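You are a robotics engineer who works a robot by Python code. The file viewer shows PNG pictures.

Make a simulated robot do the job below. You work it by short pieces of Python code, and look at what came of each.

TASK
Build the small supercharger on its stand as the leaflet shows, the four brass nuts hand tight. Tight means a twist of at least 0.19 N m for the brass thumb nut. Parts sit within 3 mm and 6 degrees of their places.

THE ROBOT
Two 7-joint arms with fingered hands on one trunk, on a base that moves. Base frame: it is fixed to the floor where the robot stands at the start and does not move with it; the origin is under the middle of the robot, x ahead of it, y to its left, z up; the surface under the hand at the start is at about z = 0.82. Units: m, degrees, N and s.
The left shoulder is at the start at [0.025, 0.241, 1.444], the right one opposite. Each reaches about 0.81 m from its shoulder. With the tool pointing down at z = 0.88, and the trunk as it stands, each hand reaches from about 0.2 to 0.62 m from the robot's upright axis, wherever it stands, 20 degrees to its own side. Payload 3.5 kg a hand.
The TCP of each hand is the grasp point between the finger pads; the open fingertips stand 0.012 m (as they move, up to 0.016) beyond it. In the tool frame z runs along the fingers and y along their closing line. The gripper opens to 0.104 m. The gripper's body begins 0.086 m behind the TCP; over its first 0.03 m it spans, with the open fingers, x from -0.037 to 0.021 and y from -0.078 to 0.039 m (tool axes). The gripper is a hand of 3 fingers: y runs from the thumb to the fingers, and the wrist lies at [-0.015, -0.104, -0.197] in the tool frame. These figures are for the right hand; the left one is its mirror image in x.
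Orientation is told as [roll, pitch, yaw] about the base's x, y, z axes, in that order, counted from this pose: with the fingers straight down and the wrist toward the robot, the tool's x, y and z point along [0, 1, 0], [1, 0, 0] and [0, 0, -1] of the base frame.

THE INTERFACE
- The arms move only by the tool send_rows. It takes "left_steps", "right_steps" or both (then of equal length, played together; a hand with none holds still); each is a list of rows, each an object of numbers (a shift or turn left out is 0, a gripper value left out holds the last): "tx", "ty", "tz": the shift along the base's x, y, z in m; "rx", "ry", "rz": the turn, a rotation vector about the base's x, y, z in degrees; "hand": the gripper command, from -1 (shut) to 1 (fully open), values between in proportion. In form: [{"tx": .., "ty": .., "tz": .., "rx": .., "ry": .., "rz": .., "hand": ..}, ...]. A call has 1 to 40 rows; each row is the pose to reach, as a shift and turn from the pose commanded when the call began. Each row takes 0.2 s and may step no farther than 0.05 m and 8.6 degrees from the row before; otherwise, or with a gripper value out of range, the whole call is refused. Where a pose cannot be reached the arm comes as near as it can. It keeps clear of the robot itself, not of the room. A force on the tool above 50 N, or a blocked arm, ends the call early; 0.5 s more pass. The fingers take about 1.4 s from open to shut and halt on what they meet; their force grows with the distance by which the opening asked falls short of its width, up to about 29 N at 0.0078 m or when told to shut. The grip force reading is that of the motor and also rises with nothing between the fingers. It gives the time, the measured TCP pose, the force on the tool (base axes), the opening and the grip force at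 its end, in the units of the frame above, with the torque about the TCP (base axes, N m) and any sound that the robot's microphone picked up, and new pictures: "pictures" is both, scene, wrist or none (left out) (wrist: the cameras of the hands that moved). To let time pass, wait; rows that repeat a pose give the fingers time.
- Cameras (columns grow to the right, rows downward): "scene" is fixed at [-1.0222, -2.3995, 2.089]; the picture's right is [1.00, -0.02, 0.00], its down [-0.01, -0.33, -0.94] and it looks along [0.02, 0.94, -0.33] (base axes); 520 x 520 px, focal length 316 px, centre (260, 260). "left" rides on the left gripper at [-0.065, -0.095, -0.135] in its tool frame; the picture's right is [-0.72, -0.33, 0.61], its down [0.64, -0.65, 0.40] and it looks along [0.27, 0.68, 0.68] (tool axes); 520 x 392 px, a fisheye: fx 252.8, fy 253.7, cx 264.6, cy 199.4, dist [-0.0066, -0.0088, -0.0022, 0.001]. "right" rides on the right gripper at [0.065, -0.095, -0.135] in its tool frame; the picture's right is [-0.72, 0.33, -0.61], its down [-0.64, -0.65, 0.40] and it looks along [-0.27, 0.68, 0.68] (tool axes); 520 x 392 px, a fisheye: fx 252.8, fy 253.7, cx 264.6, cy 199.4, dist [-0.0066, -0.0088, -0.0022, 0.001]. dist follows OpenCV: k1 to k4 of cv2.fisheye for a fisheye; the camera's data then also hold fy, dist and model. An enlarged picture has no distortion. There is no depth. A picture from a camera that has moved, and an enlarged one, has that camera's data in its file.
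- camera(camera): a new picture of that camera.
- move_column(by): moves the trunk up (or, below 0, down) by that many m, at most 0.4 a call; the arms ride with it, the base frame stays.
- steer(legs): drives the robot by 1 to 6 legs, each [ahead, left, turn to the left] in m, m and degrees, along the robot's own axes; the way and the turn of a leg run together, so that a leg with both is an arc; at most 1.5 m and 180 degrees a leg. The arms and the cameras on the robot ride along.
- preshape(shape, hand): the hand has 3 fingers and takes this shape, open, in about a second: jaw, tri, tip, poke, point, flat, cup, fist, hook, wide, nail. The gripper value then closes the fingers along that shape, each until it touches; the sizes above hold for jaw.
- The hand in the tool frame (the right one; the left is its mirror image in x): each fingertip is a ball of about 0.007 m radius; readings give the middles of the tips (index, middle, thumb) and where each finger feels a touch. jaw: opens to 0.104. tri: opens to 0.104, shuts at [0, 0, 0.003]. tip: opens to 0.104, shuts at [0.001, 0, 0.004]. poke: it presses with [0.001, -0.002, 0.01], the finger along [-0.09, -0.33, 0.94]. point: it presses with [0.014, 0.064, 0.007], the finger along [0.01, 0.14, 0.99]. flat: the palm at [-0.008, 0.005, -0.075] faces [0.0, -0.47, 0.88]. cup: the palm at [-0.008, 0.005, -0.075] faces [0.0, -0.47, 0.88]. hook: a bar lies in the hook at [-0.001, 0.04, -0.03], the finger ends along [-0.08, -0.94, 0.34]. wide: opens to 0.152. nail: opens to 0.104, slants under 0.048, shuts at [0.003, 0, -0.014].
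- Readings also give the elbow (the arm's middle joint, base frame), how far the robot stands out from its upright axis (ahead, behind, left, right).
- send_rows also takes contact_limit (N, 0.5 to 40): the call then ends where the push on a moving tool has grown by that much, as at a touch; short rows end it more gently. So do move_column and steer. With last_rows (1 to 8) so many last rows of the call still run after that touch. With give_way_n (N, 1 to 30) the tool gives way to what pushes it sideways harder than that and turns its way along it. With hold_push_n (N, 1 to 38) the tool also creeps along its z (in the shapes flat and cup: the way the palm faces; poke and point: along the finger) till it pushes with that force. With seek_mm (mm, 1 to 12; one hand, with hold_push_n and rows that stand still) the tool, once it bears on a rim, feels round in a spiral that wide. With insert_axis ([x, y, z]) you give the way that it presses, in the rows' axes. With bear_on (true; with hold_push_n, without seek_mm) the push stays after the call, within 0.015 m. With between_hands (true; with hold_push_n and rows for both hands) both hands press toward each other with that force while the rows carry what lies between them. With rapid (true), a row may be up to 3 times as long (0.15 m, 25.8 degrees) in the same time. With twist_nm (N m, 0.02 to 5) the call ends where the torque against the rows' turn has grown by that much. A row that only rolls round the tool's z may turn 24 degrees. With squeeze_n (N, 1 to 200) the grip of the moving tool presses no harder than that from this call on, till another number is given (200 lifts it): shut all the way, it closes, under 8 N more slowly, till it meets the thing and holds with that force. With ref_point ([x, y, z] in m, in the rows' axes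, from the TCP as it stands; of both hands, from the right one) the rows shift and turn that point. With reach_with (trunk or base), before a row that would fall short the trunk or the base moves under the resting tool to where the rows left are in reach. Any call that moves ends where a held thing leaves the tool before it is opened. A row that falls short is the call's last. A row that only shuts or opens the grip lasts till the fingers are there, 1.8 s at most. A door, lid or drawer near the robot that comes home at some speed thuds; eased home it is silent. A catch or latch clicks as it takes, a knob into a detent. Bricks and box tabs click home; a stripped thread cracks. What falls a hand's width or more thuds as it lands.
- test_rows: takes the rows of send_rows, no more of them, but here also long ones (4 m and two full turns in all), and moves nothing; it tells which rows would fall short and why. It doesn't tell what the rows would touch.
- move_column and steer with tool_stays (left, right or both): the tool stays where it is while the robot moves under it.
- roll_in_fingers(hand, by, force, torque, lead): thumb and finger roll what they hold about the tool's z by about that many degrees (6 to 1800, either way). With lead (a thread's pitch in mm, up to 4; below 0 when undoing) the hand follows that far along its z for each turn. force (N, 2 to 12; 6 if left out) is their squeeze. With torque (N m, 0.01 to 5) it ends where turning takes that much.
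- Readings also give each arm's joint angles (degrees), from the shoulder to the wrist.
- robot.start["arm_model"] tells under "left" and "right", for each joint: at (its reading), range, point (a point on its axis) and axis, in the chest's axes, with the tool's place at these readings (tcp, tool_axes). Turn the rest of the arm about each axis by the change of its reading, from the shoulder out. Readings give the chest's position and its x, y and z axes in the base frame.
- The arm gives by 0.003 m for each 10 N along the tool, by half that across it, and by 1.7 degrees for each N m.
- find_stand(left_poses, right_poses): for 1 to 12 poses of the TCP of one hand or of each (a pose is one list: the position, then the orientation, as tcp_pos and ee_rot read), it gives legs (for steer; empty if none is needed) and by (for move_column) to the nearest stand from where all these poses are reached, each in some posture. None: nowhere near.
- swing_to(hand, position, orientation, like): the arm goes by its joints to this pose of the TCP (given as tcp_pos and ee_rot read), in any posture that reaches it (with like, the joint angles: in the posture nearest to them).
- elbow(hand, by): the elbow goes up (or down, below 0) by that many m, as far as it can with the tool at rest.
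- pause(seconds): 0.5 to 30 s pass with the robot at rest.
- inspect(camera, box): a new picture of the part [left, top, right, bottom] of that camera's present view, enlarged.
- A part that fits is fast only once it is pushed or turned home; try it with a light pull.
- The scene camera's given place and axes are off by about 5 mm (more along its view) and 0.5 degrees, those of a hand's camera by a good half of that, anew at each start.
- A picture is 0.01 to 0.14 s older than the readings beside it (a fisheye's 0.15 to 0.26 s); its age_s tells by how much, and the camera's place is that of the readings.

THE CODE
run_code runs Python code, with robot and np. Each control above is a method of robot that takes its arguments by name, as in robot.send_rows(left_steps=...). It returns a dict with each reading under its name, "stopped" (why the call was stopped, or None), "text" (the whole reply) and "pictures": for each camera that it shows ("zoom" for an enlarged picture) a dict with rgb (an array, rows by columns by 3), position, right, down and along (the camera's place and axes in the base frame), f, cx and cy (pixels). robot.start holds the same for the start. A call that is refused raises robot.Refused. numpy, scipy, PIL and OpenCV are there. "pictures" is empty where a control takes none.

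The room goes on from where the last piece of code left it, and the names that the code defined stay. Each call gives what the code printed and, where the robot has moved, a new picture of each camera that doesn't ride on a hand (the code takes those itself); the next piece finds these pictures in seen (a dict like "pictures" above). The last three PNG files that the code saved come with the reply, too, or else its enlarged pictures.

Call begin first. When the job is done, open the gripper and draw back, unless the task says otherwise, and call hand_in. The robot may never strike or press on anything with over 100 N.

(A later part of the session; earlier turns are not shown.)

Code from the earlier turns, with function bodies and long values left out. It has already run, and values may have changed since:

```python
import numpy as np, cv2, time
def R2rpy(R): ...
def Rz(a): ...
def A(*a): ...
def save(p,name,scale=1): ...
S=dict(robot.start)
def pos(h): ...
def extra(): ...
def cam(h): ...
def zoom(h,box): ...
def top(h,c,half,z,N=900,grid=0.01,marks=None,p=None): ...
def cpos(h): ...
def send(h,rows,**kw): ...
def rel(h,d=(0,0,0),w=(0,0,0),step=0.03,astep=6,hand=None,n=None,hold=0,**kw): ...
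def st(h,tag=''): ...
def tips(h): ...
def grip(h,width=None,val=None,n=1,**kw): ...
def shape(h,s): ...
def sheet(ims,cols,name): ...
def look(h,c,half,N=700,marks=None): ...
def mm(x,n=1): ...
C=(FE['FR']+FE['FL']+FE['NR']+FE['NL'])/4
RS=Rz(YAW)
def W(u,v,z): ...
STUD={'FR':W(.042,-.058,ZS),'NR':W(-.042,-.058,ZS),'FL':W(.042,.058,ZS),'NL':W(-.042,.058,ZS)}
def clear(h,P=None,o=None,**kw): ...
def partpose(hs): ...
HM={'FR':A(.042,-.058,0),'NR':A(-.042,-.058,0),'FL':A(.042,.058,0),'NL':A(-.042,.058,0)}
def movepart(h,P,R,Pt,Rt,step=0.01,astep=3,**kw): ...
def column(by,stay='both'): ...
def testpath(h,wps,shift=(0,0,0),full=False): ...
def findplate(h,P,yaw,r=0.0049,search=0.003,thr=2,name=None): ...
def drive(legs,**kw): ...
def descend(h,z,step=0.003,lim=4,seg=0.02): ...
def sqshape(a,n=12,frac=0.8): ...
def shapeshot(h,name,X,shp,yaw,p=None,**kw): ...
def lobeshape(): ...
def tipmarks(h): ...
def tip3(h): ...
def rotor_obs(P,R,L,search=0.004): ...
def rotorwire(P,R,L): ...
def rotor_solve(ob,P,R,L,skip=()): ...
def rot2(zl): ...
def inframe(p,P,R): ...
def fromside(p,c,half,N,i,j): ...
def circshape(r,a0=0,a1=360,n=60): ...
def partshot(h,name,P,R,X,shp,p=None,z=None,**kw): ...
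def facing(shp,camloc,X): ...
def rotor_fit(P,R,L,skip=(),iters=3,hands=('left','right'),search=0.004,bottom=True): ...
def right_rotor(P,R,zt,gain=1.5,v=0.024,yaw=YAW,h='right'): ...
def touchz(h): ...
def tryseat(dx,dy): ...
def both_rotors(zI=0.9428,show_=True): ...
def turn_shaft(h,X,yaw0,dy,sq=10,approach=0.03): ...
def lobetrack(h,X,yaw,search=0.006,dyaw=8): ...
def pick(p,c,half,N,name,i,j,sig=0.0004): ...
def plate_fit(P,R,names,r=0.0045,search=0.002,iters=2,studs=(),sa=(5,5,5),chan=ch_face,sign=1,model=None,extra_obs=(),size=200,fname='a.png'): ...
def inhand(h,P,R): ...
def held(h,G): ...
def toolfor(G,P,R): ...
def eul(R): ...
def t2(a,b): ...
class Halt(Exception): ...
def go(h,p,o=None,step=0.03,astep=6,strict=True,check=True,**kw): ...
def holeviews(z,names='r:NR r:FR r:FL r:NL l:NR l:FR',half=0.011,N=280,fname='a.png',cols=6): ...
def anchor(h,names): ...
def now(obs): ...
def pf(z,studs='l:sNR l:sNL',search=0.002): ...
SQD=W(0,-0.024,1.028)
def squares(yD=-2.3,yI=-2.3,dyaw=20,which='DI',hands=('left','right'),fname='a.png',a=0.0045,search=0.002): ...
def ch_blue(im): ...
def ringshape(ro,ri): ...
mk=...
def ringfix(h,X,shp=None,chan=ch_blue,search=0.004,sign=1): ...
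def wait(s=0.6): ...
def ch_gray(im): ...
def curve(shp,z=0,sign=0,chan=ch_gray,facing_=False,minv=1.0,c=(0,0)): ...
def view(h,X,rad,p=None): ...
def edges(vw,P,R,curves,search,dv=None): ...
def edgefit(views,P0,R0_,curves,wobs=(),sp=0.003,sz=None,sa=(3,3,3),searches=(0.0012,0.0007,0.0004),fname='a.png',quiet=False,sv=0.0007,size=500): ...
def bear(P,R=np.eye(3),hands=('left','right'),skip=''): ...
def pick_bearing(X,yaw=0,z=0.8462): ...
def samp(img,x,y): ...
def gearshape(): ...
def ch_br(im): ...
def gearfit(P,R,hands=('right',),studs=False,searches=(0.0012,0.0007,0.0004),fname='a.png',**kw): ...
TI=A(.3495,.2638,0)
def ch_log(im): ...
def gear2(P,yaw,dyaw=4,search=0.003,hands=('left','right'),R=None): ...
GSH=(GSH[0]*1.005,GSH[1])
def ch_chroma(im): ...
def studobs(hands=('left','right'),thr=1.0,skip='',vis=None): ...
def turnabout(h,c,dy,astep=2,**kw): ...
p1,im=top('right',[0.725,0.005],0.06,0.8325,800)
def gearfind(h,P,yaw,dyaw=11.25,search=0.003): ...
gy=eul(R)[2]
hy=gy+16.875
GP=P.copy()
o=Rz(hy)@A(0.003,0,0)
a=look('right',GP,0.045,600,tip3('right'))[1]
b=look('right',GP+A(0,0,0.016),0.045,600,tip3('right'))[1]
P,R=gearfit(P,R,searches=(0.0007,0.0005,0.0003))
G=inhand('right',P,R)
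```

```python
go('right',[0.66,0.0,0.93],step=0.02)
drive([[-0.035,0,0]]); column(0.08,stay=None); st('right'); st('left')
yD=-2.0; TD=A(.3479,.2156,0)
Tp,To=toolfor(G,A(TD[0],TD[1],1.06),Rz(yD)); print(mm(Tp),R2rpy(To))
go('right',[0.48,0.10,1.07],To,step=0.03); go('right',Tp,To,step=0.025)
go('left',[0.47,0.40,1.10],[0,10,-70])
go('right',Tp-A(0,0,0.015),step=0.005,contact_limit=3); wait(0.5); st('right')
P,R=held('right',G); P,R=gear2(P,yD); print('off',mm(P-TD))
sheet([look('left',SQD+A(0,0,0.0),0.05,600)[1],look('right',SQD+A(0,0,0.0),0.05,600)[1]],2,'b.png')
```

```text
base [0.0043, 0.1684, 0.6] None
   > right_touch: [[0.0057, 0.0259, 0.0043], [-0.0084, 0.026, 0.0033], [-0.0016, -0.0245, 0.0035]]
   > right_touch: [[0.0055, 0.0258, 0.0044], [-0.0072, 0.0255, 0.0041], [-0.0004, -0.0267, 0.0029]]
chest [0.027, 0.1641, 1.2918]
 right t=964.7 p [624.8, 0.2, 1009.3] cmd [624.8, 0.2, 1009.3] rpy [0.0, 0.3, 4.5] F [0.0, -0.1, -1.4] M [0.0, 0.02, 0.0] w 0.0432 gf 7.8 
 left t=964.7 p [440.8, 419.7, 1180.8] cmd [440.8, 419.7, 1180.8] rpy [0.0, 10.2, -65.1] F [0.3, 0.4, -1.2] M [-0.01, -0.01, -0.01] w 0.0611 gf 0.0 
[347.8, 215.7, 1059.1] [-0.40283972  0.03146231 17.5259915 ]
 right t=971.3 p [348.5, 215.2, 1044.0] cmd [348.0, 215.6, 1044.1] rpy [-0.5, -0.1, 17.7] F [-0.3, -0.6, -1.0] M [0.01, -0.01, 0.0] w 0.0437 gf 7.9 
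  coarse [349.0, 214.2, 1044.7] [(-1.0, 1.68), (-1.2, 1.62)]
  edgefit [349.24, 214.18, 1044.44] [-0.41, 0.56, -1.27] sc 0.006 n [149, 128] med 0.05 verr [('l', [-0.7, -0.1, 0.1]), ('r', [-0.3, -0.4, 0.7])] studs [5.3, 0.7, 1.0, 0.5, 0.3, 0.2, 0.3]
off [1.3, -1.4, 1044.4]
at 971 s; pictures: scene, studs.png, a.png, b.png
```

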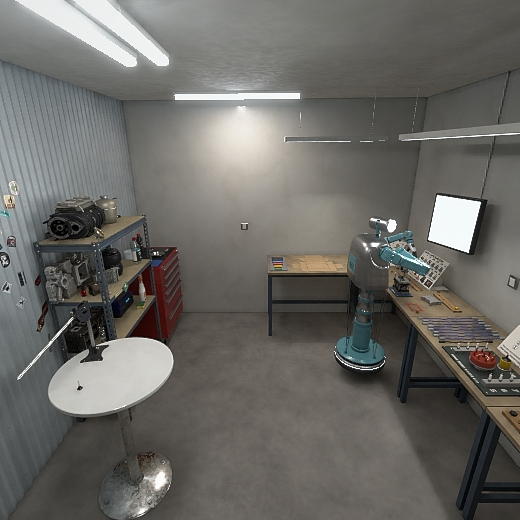

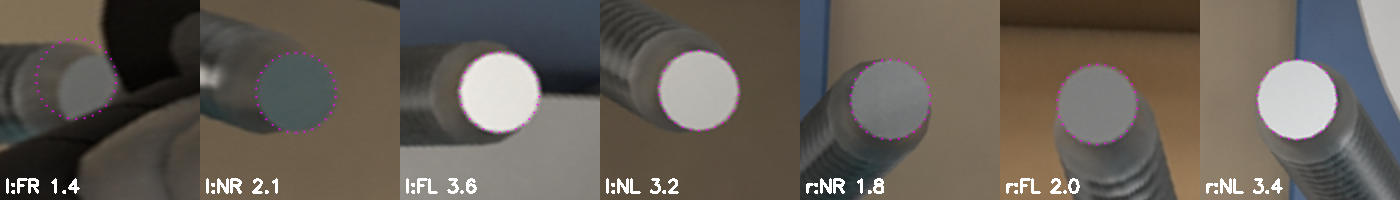

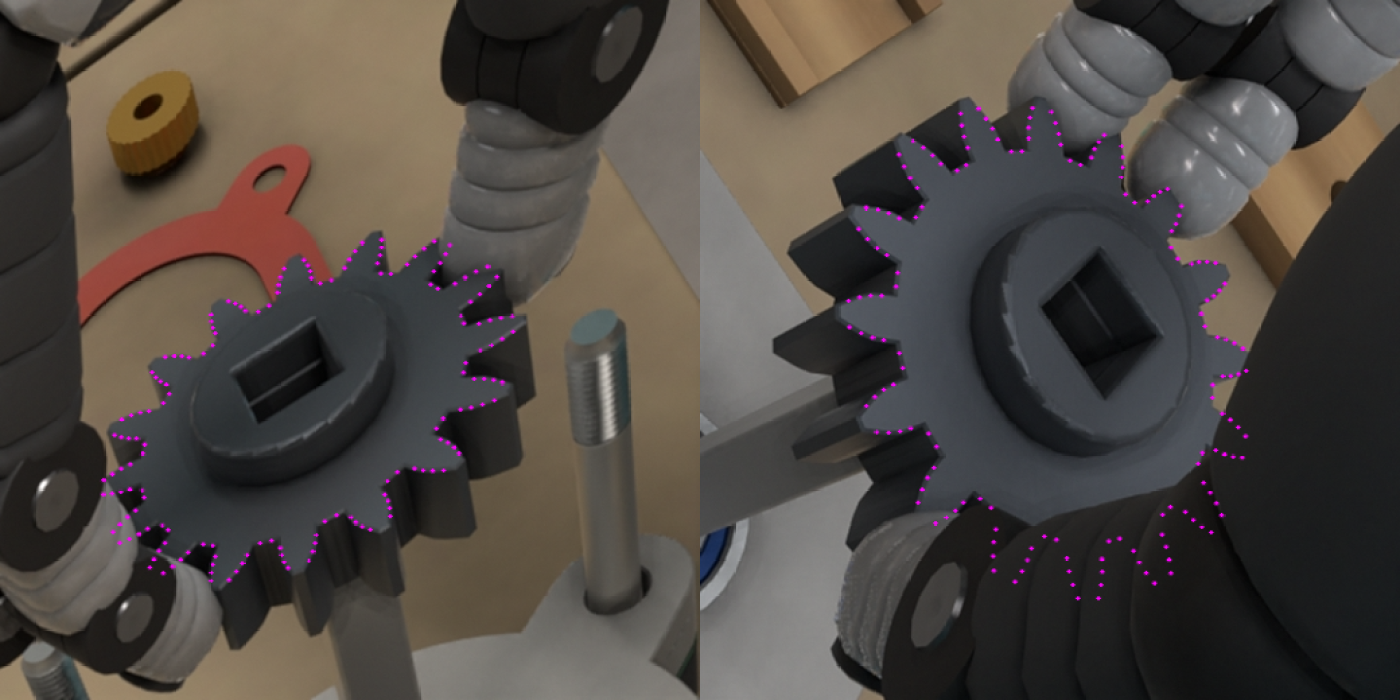

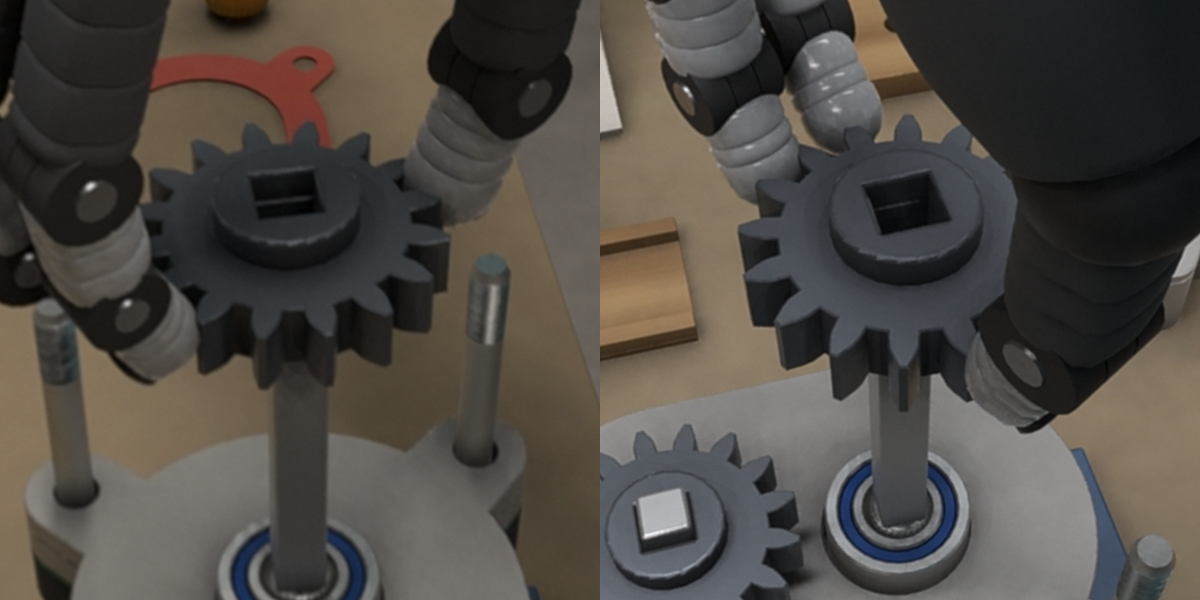

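```python
VIS='l:sFL l:sNL l:sNR r:sNR r:sFL r:sNL'; yD=-2.0
movepart('right',P,R,A(TD[0],TD[1],1.043),Rz(yD),n=1); wait(0.5); st('right')
for k in range(3):
    P,R=gear2(A(TD[0],TD[1],1.043),yD,search=0.002); print('off',mm(P-TD)); e=(TD-P)[:2]
    if np.linalg.norm(e)<0.0006: break
    rel('right',[e[0]*0.8,e[1]*0.8,0],n=1); wait(0.5)
if np.linalg.norm(e)<0.0006:
    rel('right',[e[0]*0.7,e[1]*0.7,-0.012],step=0.001,contact_limit=2); st('right'); wait(0.5); st('right')
    P,R=gear2(A(TD[0],TD[1],cpos('right')[2]+0.0005),yD,search=0.003); print('off',mm(P-TD))
```

```text
right t=972.5 p [346.6, 217.4, 1044.3] cmd [346.7, 217.0, 1042.6] rpy [-0.2, -0.8, 16.6] F [0.9, -0.5, -1.2] M [-0.04, 0.01, 0.02] w 0.0438 gf 7.6 
  coarse [348.2, 216.0, 1043.3] [(-3.0, 1.56), (-3.0, 1.45)]
  edgefit [348.24, 215.94, 1042.98] [1.3, -0.13, -2.8] sc 0.006 n [149, 128] med 0.05 verr [('l', [-0.4, -0.0, -0.0]), ('r', [0.6, -0.1, 0.2])] studs [0.5, 0.5, 1.0, 1.0, 0.3, 0.5]
off [0.3, 0.3, 1043.0]
 right t=975.4 p [346.9, 217.3, 1032.3] cmd [346.5, 216.9, 1031.0] rpy [-0.2, -0.8, 16.8] F [0.6, -0.3, -2.4] M [-0.03, 0.0, -0.01] w 0.0438 gf 8.3 
 right t=975.9 p [347.0, 217.1, 1032.2] cmd [346.5, 216.9, 1031.0] rpy [-0.2, -0.7, 16.6] F [0.7, -0.6, -1.6] M [0.01, 0.01, -0.02] w 0.0438 gf 8.2 
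  coarse [346.7, 215.9, 1030.6] [(-3.0, 1.54), (-3.0, 1.53)]
  edgefit [346.74, 215.82, 1030.26] [1.24, -0.27, -2.95] sc 0.005 n [150, 127] med 0.06 verr [('l', [-0.4, -0.0, -0.1]), ('r', [-0.7, -0.3, -0.5])] studs [0.6, 0.9, 0.2, 0.4, 0.4]
off [-1.2, 0.2, 1030.3]
at 976 s; pictures: scene, studs.png, a.png
```

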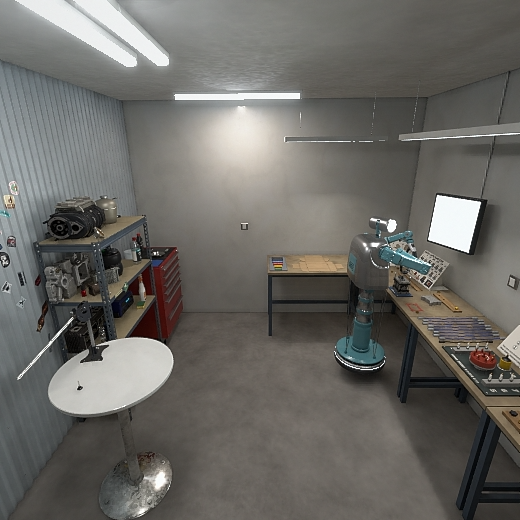

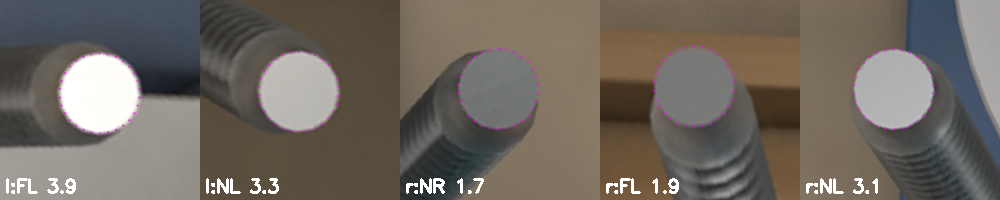

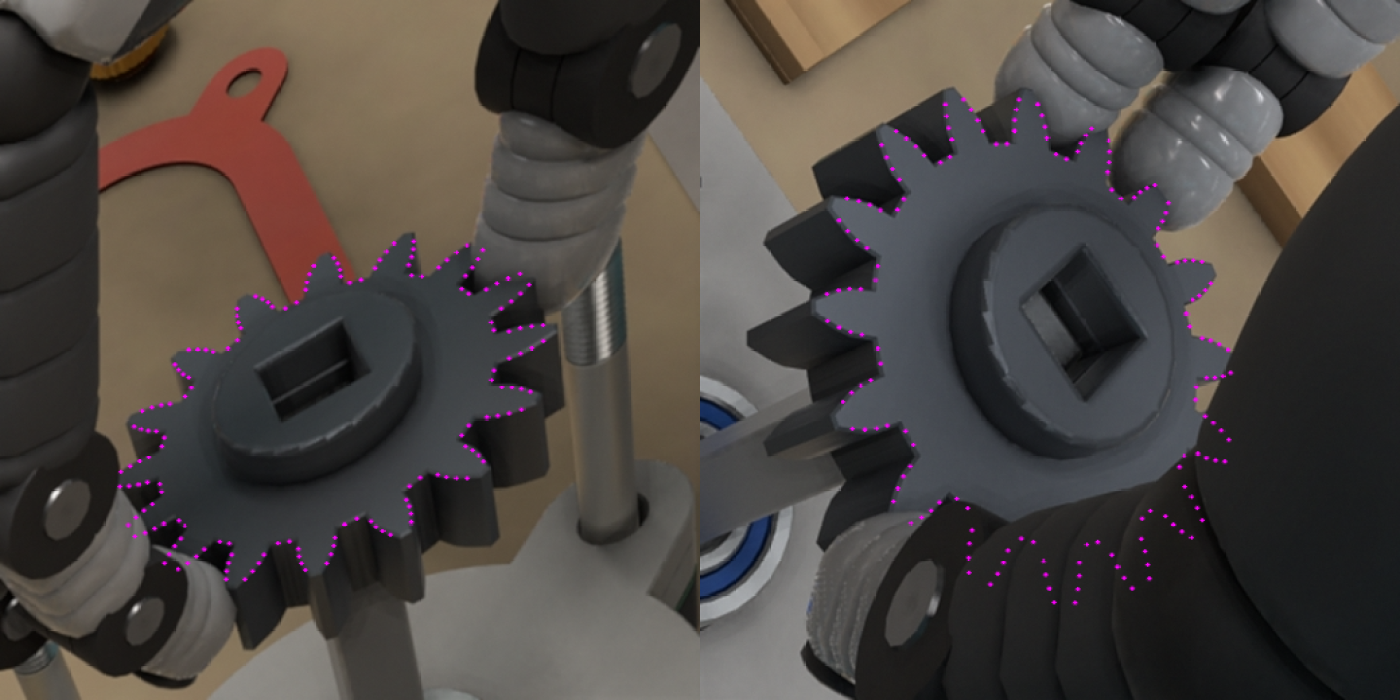

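```python
rel('right',[0.001,0,-0.004],[-0.8,0.2,0.3],n=2,contact_limit=2.5); st('right')
rel('right',[0,0,0.984-cpos('right')[2]],step=0.004,contact_limit=2.5); wait(0.5); st('right'); print(mm(touchz('right')))
P,R=gear2(A(TD[0],TD[1],cpos('right')[2]-0.0007),yD,search=0.003); print('off',mm(P-TD))
sheet([look('left',W(0,0,0.972),0.045,700)[1],look('right',W(0,0,0.972),0.045,700)[1]],2,'b.png')
```

```text
right t=976.8 p [346.9, 216.5, 1026.4] cmd [347.5, 216.9, 1027.0] rpy [-1.2, -0.4, 17.2] F [0.0, 0.2, -1.6] M [-0.01, -0.01, 0.0] w 0.0445 gf 7.8 
 right t=979.9 p [347.7, 216.4, 985.3] cmd [347.6, 216.8, 984.2] rpy [-1.2, -0.4, 17.2] F [-1.2, -1.3, -1.6] M [-0.01, 0.02, 0.0] w 0.0445 gf 8.3 
[[7.1, 25.9, 4.4], [-7.6, 26.0, 3.3], [-0.2, -26.6, 3.2]]
  coarse [348.0, 215.9, 984.0] [(-2.2, 1.72), (-2.0, 1.44)]
  edgefit [348.09, 215.78, 983.88] [-0.47, -0.06, -2.03] sc 0.006 n [142, 115] med 0.06 verr [('l', [-0.5, 0.1, 0.1]), ('r', [-0.1, -0.4, -0.1])] studs [0.3, 0.1, 0.4, 0.2, 0.4]
off [0.2, 0.2, 983.9]
at 980 s; pictures: scene, studs.png, a.png, b.png
```

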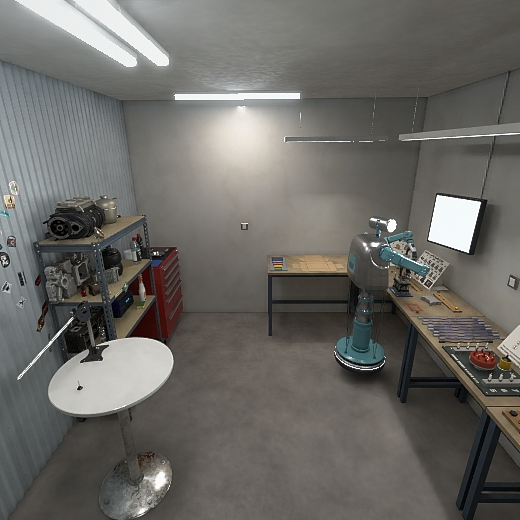

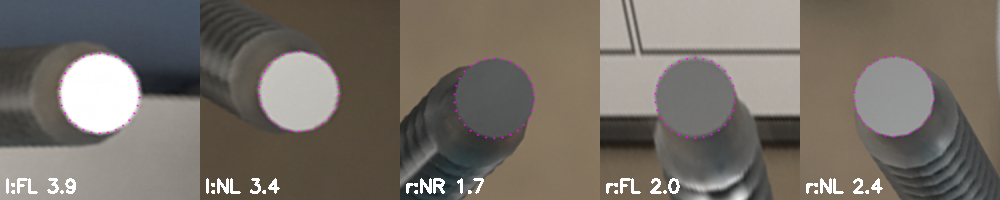

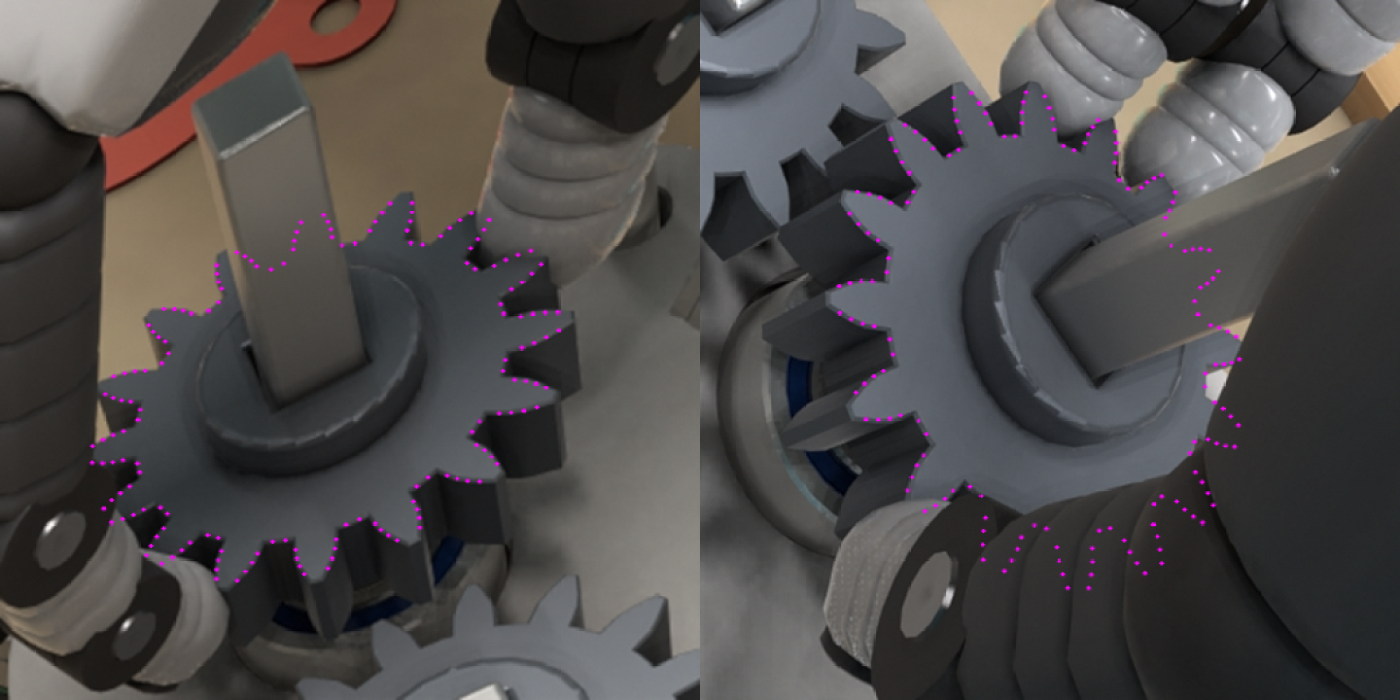

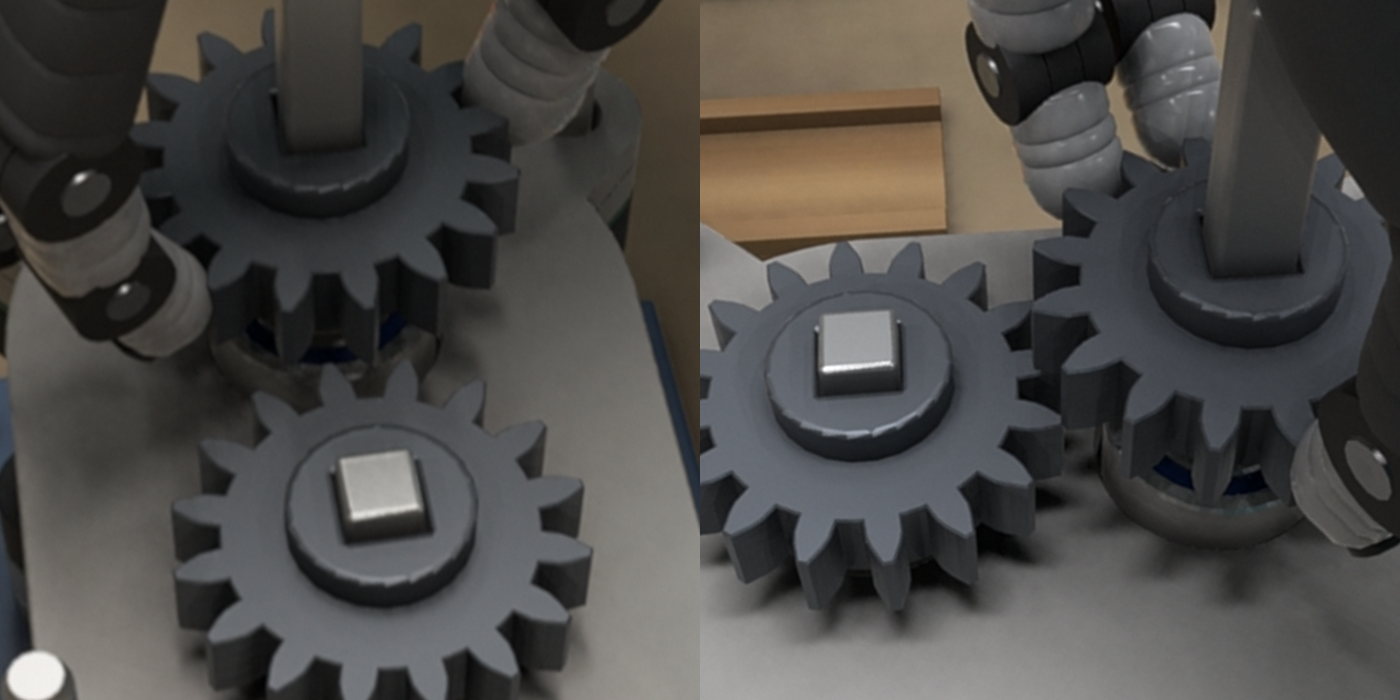

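```python
rel('right',[0,0,-0.0175],[0,0,-0.4],step=0.0015,contact_limit=2.5); st('right')
grip('right',0.056,n=3); st('right')
rel('right',[0,0,0.105],step=0.008,contact_limit=3); st('right')
grip('right',0.02,n=2)
go('right',W(0.04,0,1.085),[0,10,5]); wait(0.5)
VIS='l:sFL l:sNL l:sFR l:sNR r:sNR r:sFL r:sNL r:sFR'
P,R=gear2(A(TI[0],TI[1],0.9672),-2.3,search=0.002,dyaw=6); print('off',mm(P-TI))
P,R=gear2(A(TD[0],TD[1],0.9672),-2.3,search=0.002,dyaw=6); print('off',mm(P-TD))
SQ=squares(fname='c.png',dyaw=8)
sheet([look('left',W(0,0,0.965),0.06,700)[1],top('right',C,0.06,0.9672,700,0)[1]],2,'b.png')
```

```text
right t=982.8 p [347.8, 217.7, 966.8] cmd [347.6, 216.9, 966.7] rpy [-1.1, -0.4, 16.6] F [-0.2, -0.9, 0.2] M [-0.01, 0.06, 0.01] w 0.0412 gf 7.9 
 right t=984.1 p [347.6, 216.6, 966.0] cmd [347.6, 216.9, 966.7] rpy [-1.1, -0.4, 16.6] F [-0.7, -0.6, 0.8] M [0.0, -0.01, -0.01] w 0.0554 gf 0.0 
 right t=988.7 p [347.0, 217.4, 1070.8] cmd [347.5, 217.0, 1071.6] rpy [-1.1, -0.4, 16.6] F [0.2, 0.7, 0.1] M [-0.03, 0.02, 0.03] w 0.0554 gf 0.1 
  coarse [349.5, 263.7, 967.2] [(-0.5, 2.4), (-0.7, 2.35)]
  edgefit [349.49, 263.83, 967.25] [-0.44, 0.27, -0.57] sc 0.000 n [160, 160] med 0.03 verr [('l', [-0.5, -0.2, -0.4]), ('r', [-0.1, 0.0, 0.6])] studs [0.7, 0.7, 0.3, 0.8, 0.7, 0.4, 0.4, 0.4]
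off [-0.0, 0.0, 967.3]
  coarse [348.1, 215.8, 966.9] [(-0.9, 1.77), (-1.1, 1.53)]
  edgefit [348.08, 215.65, 966.63] [-0.4, 0.24, -1.14] sc 0.003 n [146, 146] med 0.05 verr [('l', [-0.4, -0.5, -0.6]), ('r', [-0.2, 0.1, 0.7])] studs [0.6, 0.9, 0.8, 1.7, 0.5, 0.6, 0.6, 0.9]
off [0.2, 0.1, 966.6]
D [347.7, 215.5, 1027.7] off [-0.3, -0.4, -0.3] [(0.1, 1.5), (-1.1, 1.7)]
I [349.3, 264.0, 977.1] off [-0.6, 0.1, 0.9] [(-0.3, 2.7), (-1.1, 3.1)]
at 992 s; pictures: scene, a.png, c.png, b.png
```

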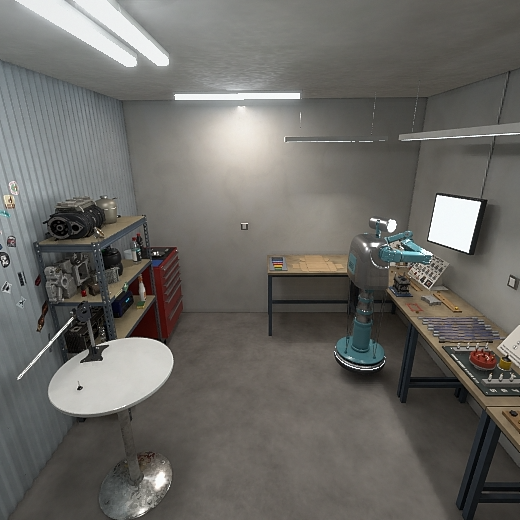

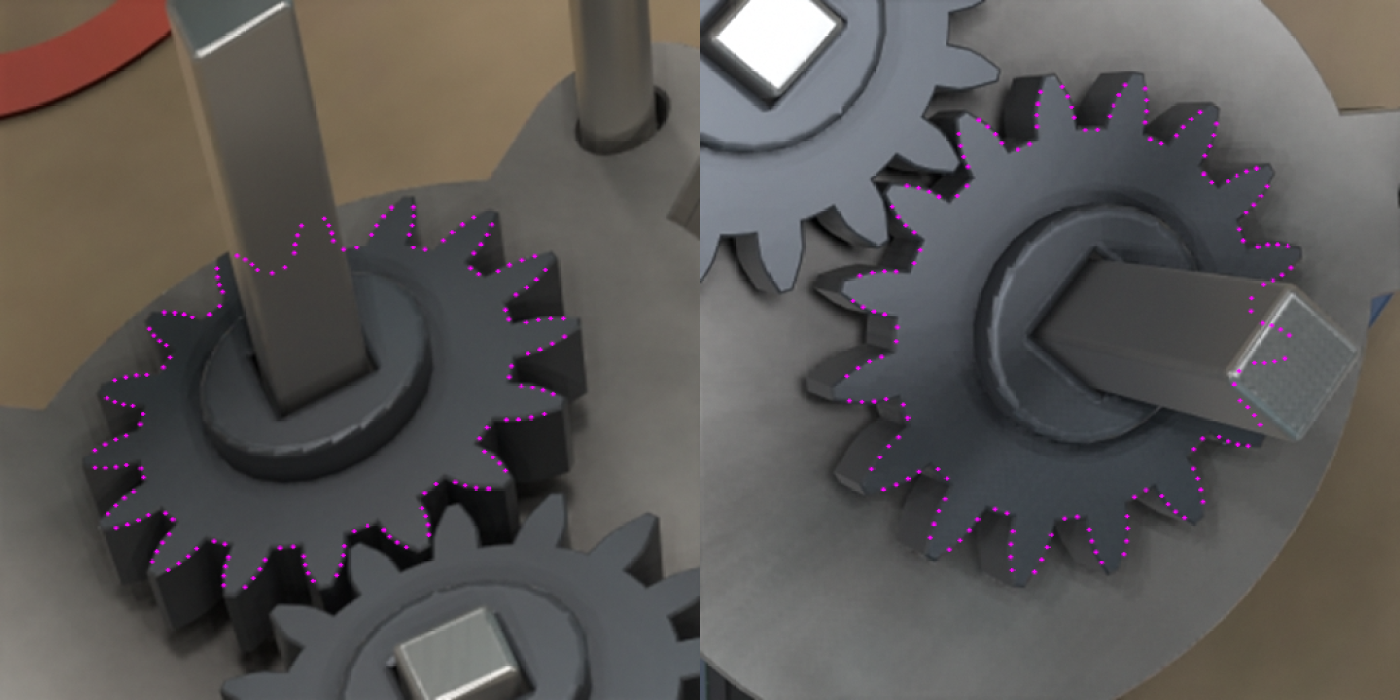

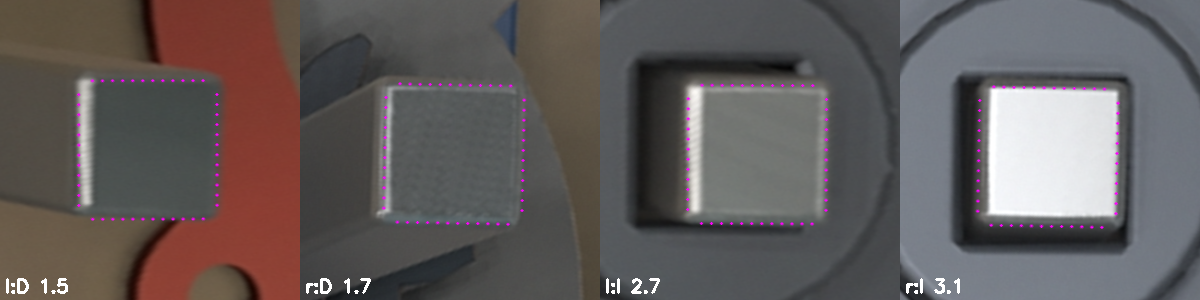

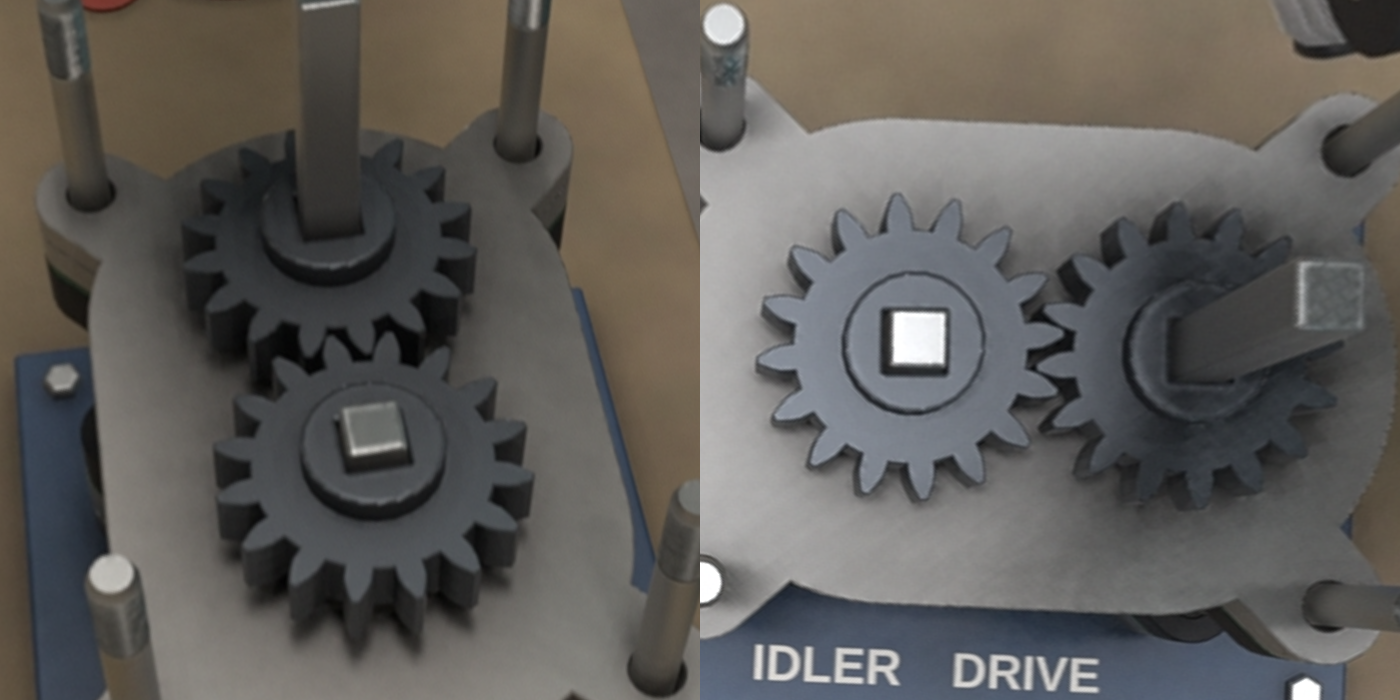

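```python
go('right',[0.48,-0.03,1.08],[0,5,20]); go('left',[0.44,0.36,1.12],[0,5,-20])
column(1.443-S['chest position'][2]); drive([[-0.005,-0.185,0]]); st('left'); st('right')
RG=partpose([A(.3756,-.0079,.8207),A(.3707,-.1237,.8207),A(.2918,-.0043,.8207),A(.2868,-.1202,.8207)]); print(RG)
print(testpath('left',[(A(0.36,0.05,1.08),[0,0,-5]),(A(0.33,-0.06,0.95),[0,0,-3]),(A(0.295,-0.06,0.815),[0,0,-3]),(A(0.295,-0.06,1.055),[0,0,-3])]))
shape('left','nail'); grip('left',0.026,n=2,squeeze_n=5)
```

```text
chest [0.0061, 0.1648, 1.4398]
base [0.0016, -0.0173, 1.1] None
 left t=1001.0 p [435.4, 175.8, 1120.3] cmd [435.4, 175.8, 1120.3] rpy [0.1, 4.9, -19.6] F [-0.4, 0.4, 0.2] M [-0.01, 0.01, -0.02] w 0.0611 gf 0.0 
 right t=1001.0 p [477.2, -214.4, 1080.3] cmd [477.2, -214.4, 1080.3] rpy [0.0, 5.0, 20.2] F [-0.6, -0.7, -0.4] M [0.02, -0.02, 0.0] w 0.0208 gf 0.0 
(array([ 0.331225, -0.064025,  0.8207  ]), np.float64(-2.4389533888778243), np.float64(6.912179703406907e-05))
left hand would fall short: row 4 (row 4: the arm would meet the robot's body; short by 0.023 m and 0.0 degrees; the last pose is in reach with the trunk moved by 0.05 m; with reach_with the robot looks for a place from which the rows are in reach)
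at 1004 s; pictures: scene
```

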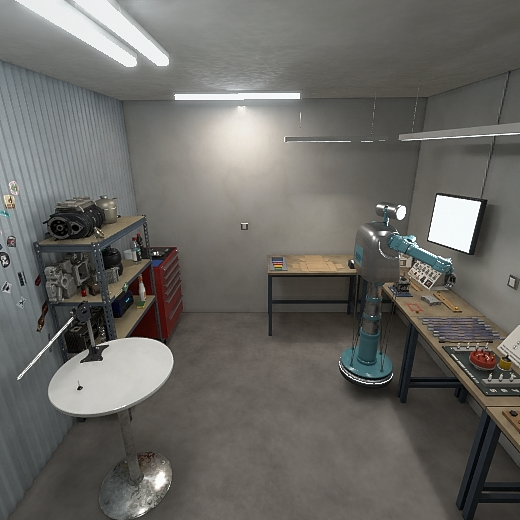

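```python
go('left',[0.38,0.05,1.08],[0,0,-5]); go('left',[0.345,-0.06,1.02],[0,0,-3]); print(S['left_elbow'],clear('left'))
go('left',[0.335,-0.075,0.92],[0,0,-3]); print(S['left_elbow'],clear('left')); wait(0.5)
p,im=top('left',RG[0],0.085,0.8215,850); save(im,'a.png')
```

```text
[0.1735, 0.2304, 1.1771] [(175, 'fore', 'NR'), (180, 'fore', 'shaft'), (199, 'fore', 'NL')]
[0.1477, 0.2104, 1.1653] [(162, 'fore', 'NR'), (183, 'fore', 'shaft'), (206, 'fore', 'NL')]
at 1009 s; pictures: scene, a.png
```

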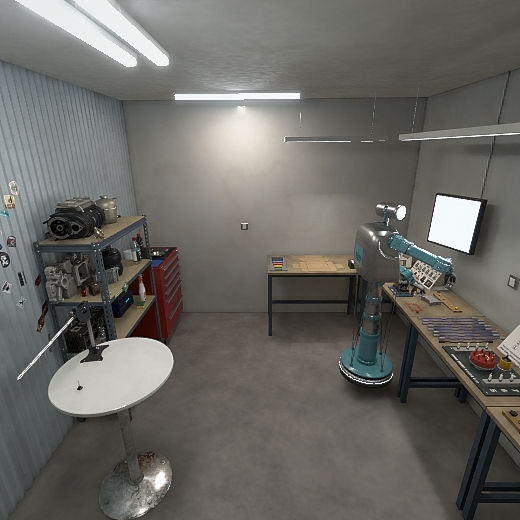

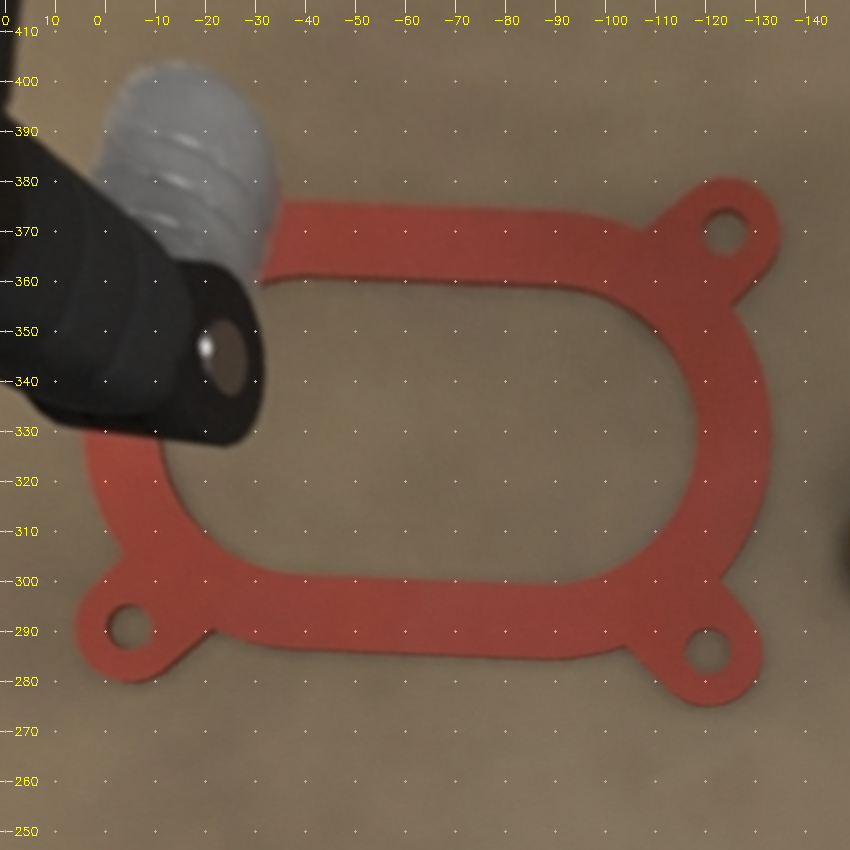

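```python
P=RG[0].copy(); P[2]=0.8215
P,yaw,n=findplate('left',P,RG[1],r=0.0045); GP,GY=P,yaw
pk=P+Rz(yaw)@A(-0.0375,0.002,0); print(mm(pk),yaw)
go('left',[pk[0],pk[1],0.85],[0,0,yaw],step=0.015); print(clear('left'))
go('left',[pk[0],pk[1],0.822],step=0.005,contact_limit=3); wait(0.5); st('left')
X=A(pk[0],pk[1],0.826)
a=look('left',X,0.035,600)[1]
rel('left',[0,0,-0.003],step=0.002,contact_limit=3)
send('left',[{}]*10,hold_push_n=3); st('left'); tips('left'); print(mm(touchz('left')))
send('left',[{'hand':-1.0}]*3,hold_push_n=3,squeeze_n=5); st('left'); tips('left'); print(mm(touchz('left')))
b=look('left',X,0.035,600)[1]
rel('left',[0,0,0.010],step=0.005); rel('left',[0,0,0.02],step=0.006); wait(0.6); st('left'); tips('left'); print(mm(touchz('left')))
Xc=GP+A(0,0,0.026); pl,c=look('left',Xc,0.085,700,[list(Xc+Rz(GY)@v)+[0.0045] for v in HM.values()])
sheet([a,b],2,'a.png'); save(c,'b.png')
```

```text
res {'l:hFR': 0.1, 'l:hNR': 0.1, 'l:hNL': 0.1}
  view err [('left', [0.0, 0.0, -0.0])]
  part [330.64, -64.41, 821.51] rot [-0.   -0.   -2.35] sd [0.73, 0.72, 0.28] [0.1  0.1  0.15]
[293.3, -60.9, 821.5] -2.354205673243449
[(164, 'fore', 'NR'), (198, 'fore', 'shaft'), (199, 'flange', 'NR')]
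 left t=1013.2 p [293.9, -60.6, 821.1] cmd [293.2, -60.9, 821.9] rpy [0.0, 0.1, -2.2] F [-0.6, -0.1, -0.9] M [-0.01, -0.02, 0.02] w 0.027 gf 0.0 
 left t=1016.1 p [294.6, -60.5, 813.5] cmd [294.6, -60.5, 813.5] rpy [-0.1, 0.0, -2.2] F [0.6, 0.5, 3.0] M [-0.03, -0.04, 0.04] w 0.0255 gf 0.2 
   tips [[-2.4, 19.5, -14.3], [8.4, -3.6, -46.6], [-1.3, -21.4, -15.1]]
[[-6.4, 16.2, -7.7]]
 left t=1017.2 p [293.8, -60.3, 813.8] cmd [293.8, -60.3, 813.8] rpy [-0.1, 0.0, -2.2] F [1.8, -0.1, 2.0] M [-0.01, 0.01, -0.02] w 0.0092 gf 5.1 
   tips [[-3.7, 11.1, -12.8], [9.1, -4.1, -48.6], [-2.0, -15.4, -14.0]]
[[-2.4, 7.7, -6.6], [1.6, -9.1, -7.5]]
 left t=1019.8 p [293.4, -60.2, 841.7] cmd [293.5, -60.2, 842.7] rpy [0.0, 0.1, -2.2] F [-0.7, -0.5, 0.5] M [-0.01, 0.0, 0.02] w 0.0094 gf 5.5 
   tips [[-3.2, 10.5, -13.2], [9.3, -3.4, -56.9], [-2.8, -14.1, -15.5]]
[[0.7, 5.7, -7.8], [1.5, -9.7, -7.0]]
at 1020 s; pictures: scene, a.png, b.png
```

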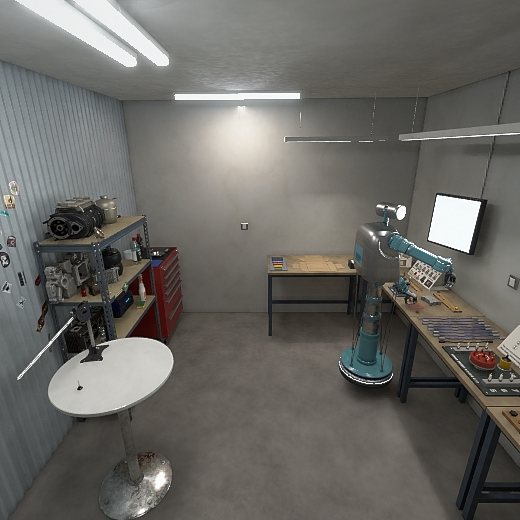

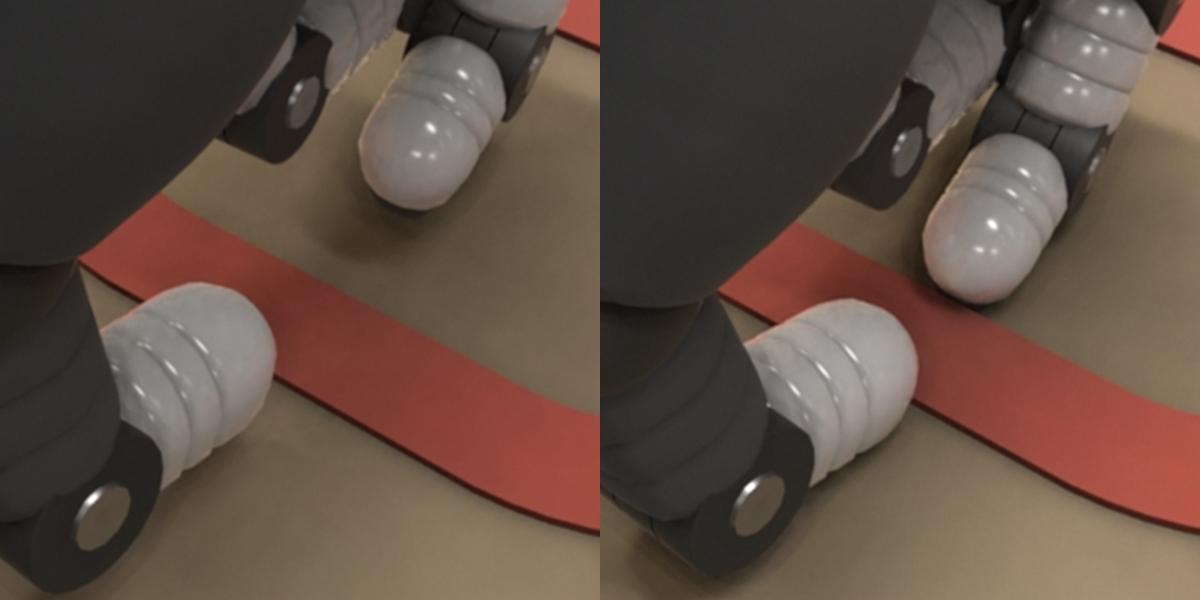

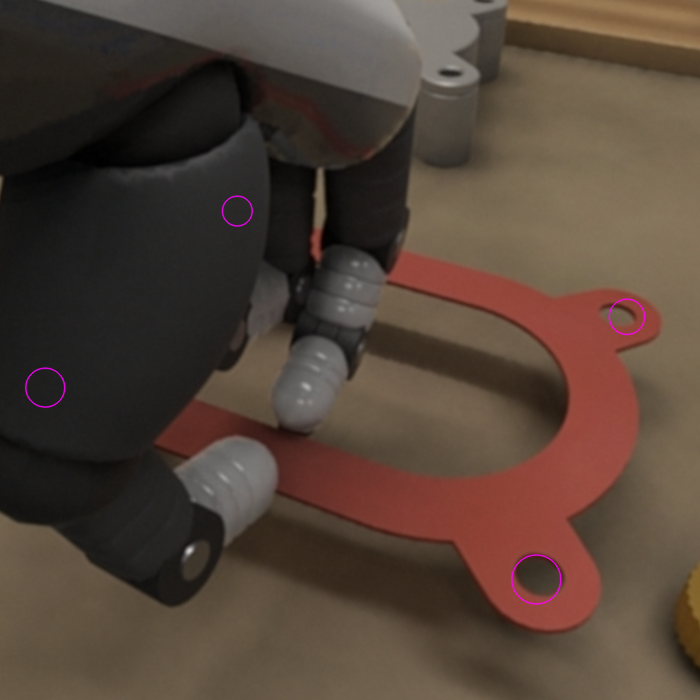

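```python
G=inhand('left',Xc+A(0,0,0.001),Rz(GY))
go('left',[0.32,-0.05,0.94],step=0.015); go('left',[0.34,-0.02,1.055],step=0.015); st('left')
drive([[0.003,0.183,0]]); st('left'); st('right')
Tp,To=toolfor(G,W(0,0,1.06),RS); print(mm(Tp),R2rpy(To))
go('left',Tp,To,step=0.015); st('left')
go('right',[0.47,0.10,1.10],[0,0,85]); go('right',[0.475,0.18,1.05],[0,0,100],step=0.015); wait(0.6)
P,R=held('left',G); print(mm(P),eul(R))
mk=[list(P+R@v)+[0.0045] for v in HM.values()]+[list(x)+[0.003] for x in STUD.values()]
Xc=W(0,0,1.03)
pr,a=look('right',Xc,0.10,700,mk); pl,b=look('left',Xc,0.10,700,mk)
sheet([a,b],2,'a.png')
```

```text
left t=1023.7 p [339.3, -20.2, 1055.1] cmd [339.9, -20.0, 1055.0] rpy [-0.1, 0.1, -2.2] F [0.0, 0.5, 0.4] M [0.0, -0.01, -0.01] w 0.0091 gf 5.2 
base [-0.0042, 0.1661, 0.7] None
   > left_touch: [[0.0007, 0.0065, -0.0082], -, [0.0017, -0.0095, -0.0074]]
 left t=1025.8 p [341.4, 166.2, 1055.4] cmd [341.4, 166.2, 1055.4] rpy [0.0, 0.1, -2.2] F [0.7, 0.0, 0.3] M [0.0, -0.01, -0.02] w 0.0091 gf 5.3 
 right t=1025.8 p [479.1, -28.9, 1080.7] cmd [479.1, -28.9, 1080.7] rpy [-0.1, 5.0, 20.2] F [0.1, 0.0, 0.3] M [0.01, 0.02, -0.02] w 0.0208 gf 0.1 
[311.8, 244.0, 1054.2] [-0.03333335  0.06666667 -2.12081372]
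!! go left err [-0.018   0.0504 -0.0008] [-0.  -0.   0.1] stopped in row 4 (left hand): the held thing left the tool; the commanded pose is now the measured one
   > left joints allow a turn about the tool's z of: [260.0, -30.0]
   > stopped in row 4 (left hand): the held thing left the tool; the commanded pose is now the measured one
 left t=1027.0 p [329.8, 193.6, 1055.0] cmd [329.8, 193.6, 1055.0] rpy [0.0, 0.1, -2.2] F [0.2, 0.1, -0.8] M [0.02, -0.03, 0.01] w 0.0001 gf 0.0 STOP:stopped in row 4 (left hand): the held thing left the tool; the commanded pose is now the measured one
Traceback (most recent call last):
  File "code178", line 5, in <module>
    go('left',Tp,To,step=0.015); st('left')
    ~~^^^^^^^^^^^^^^^^^^^^^^^^^
Halt: go fell short
at 1027 s; pictures: scene
```

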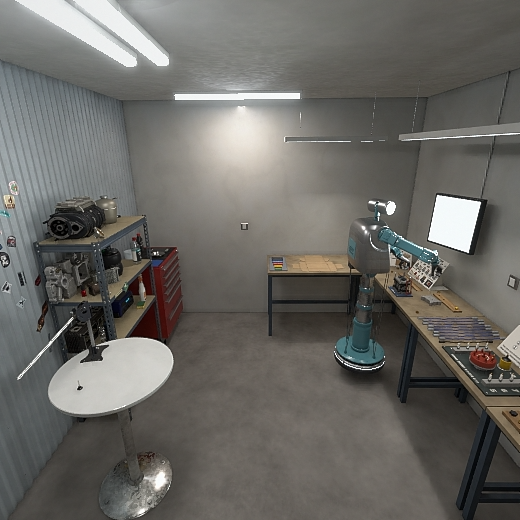

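```python
wait(1.0); extra()
sheet([cv2.resize(cam('left')['rgb'],None,fx=1.7,fy=1.7,interpolation=cv2.INTER_CUBIC),cv2.resize(cam('right')['rgb'],None,fx=1.7,fy=1.7,interpolation=cv2.INTER_CUBIC)],2,'a.png')
save(zoom('scene',[375,255,445,325]),'b.png',1.5); save(look('left',W(0,-0.03,0.97),0.12,800)[1],'c.png')
```

```text
at 1028 s; pictures: scene, a.png, b.png, c.png
```

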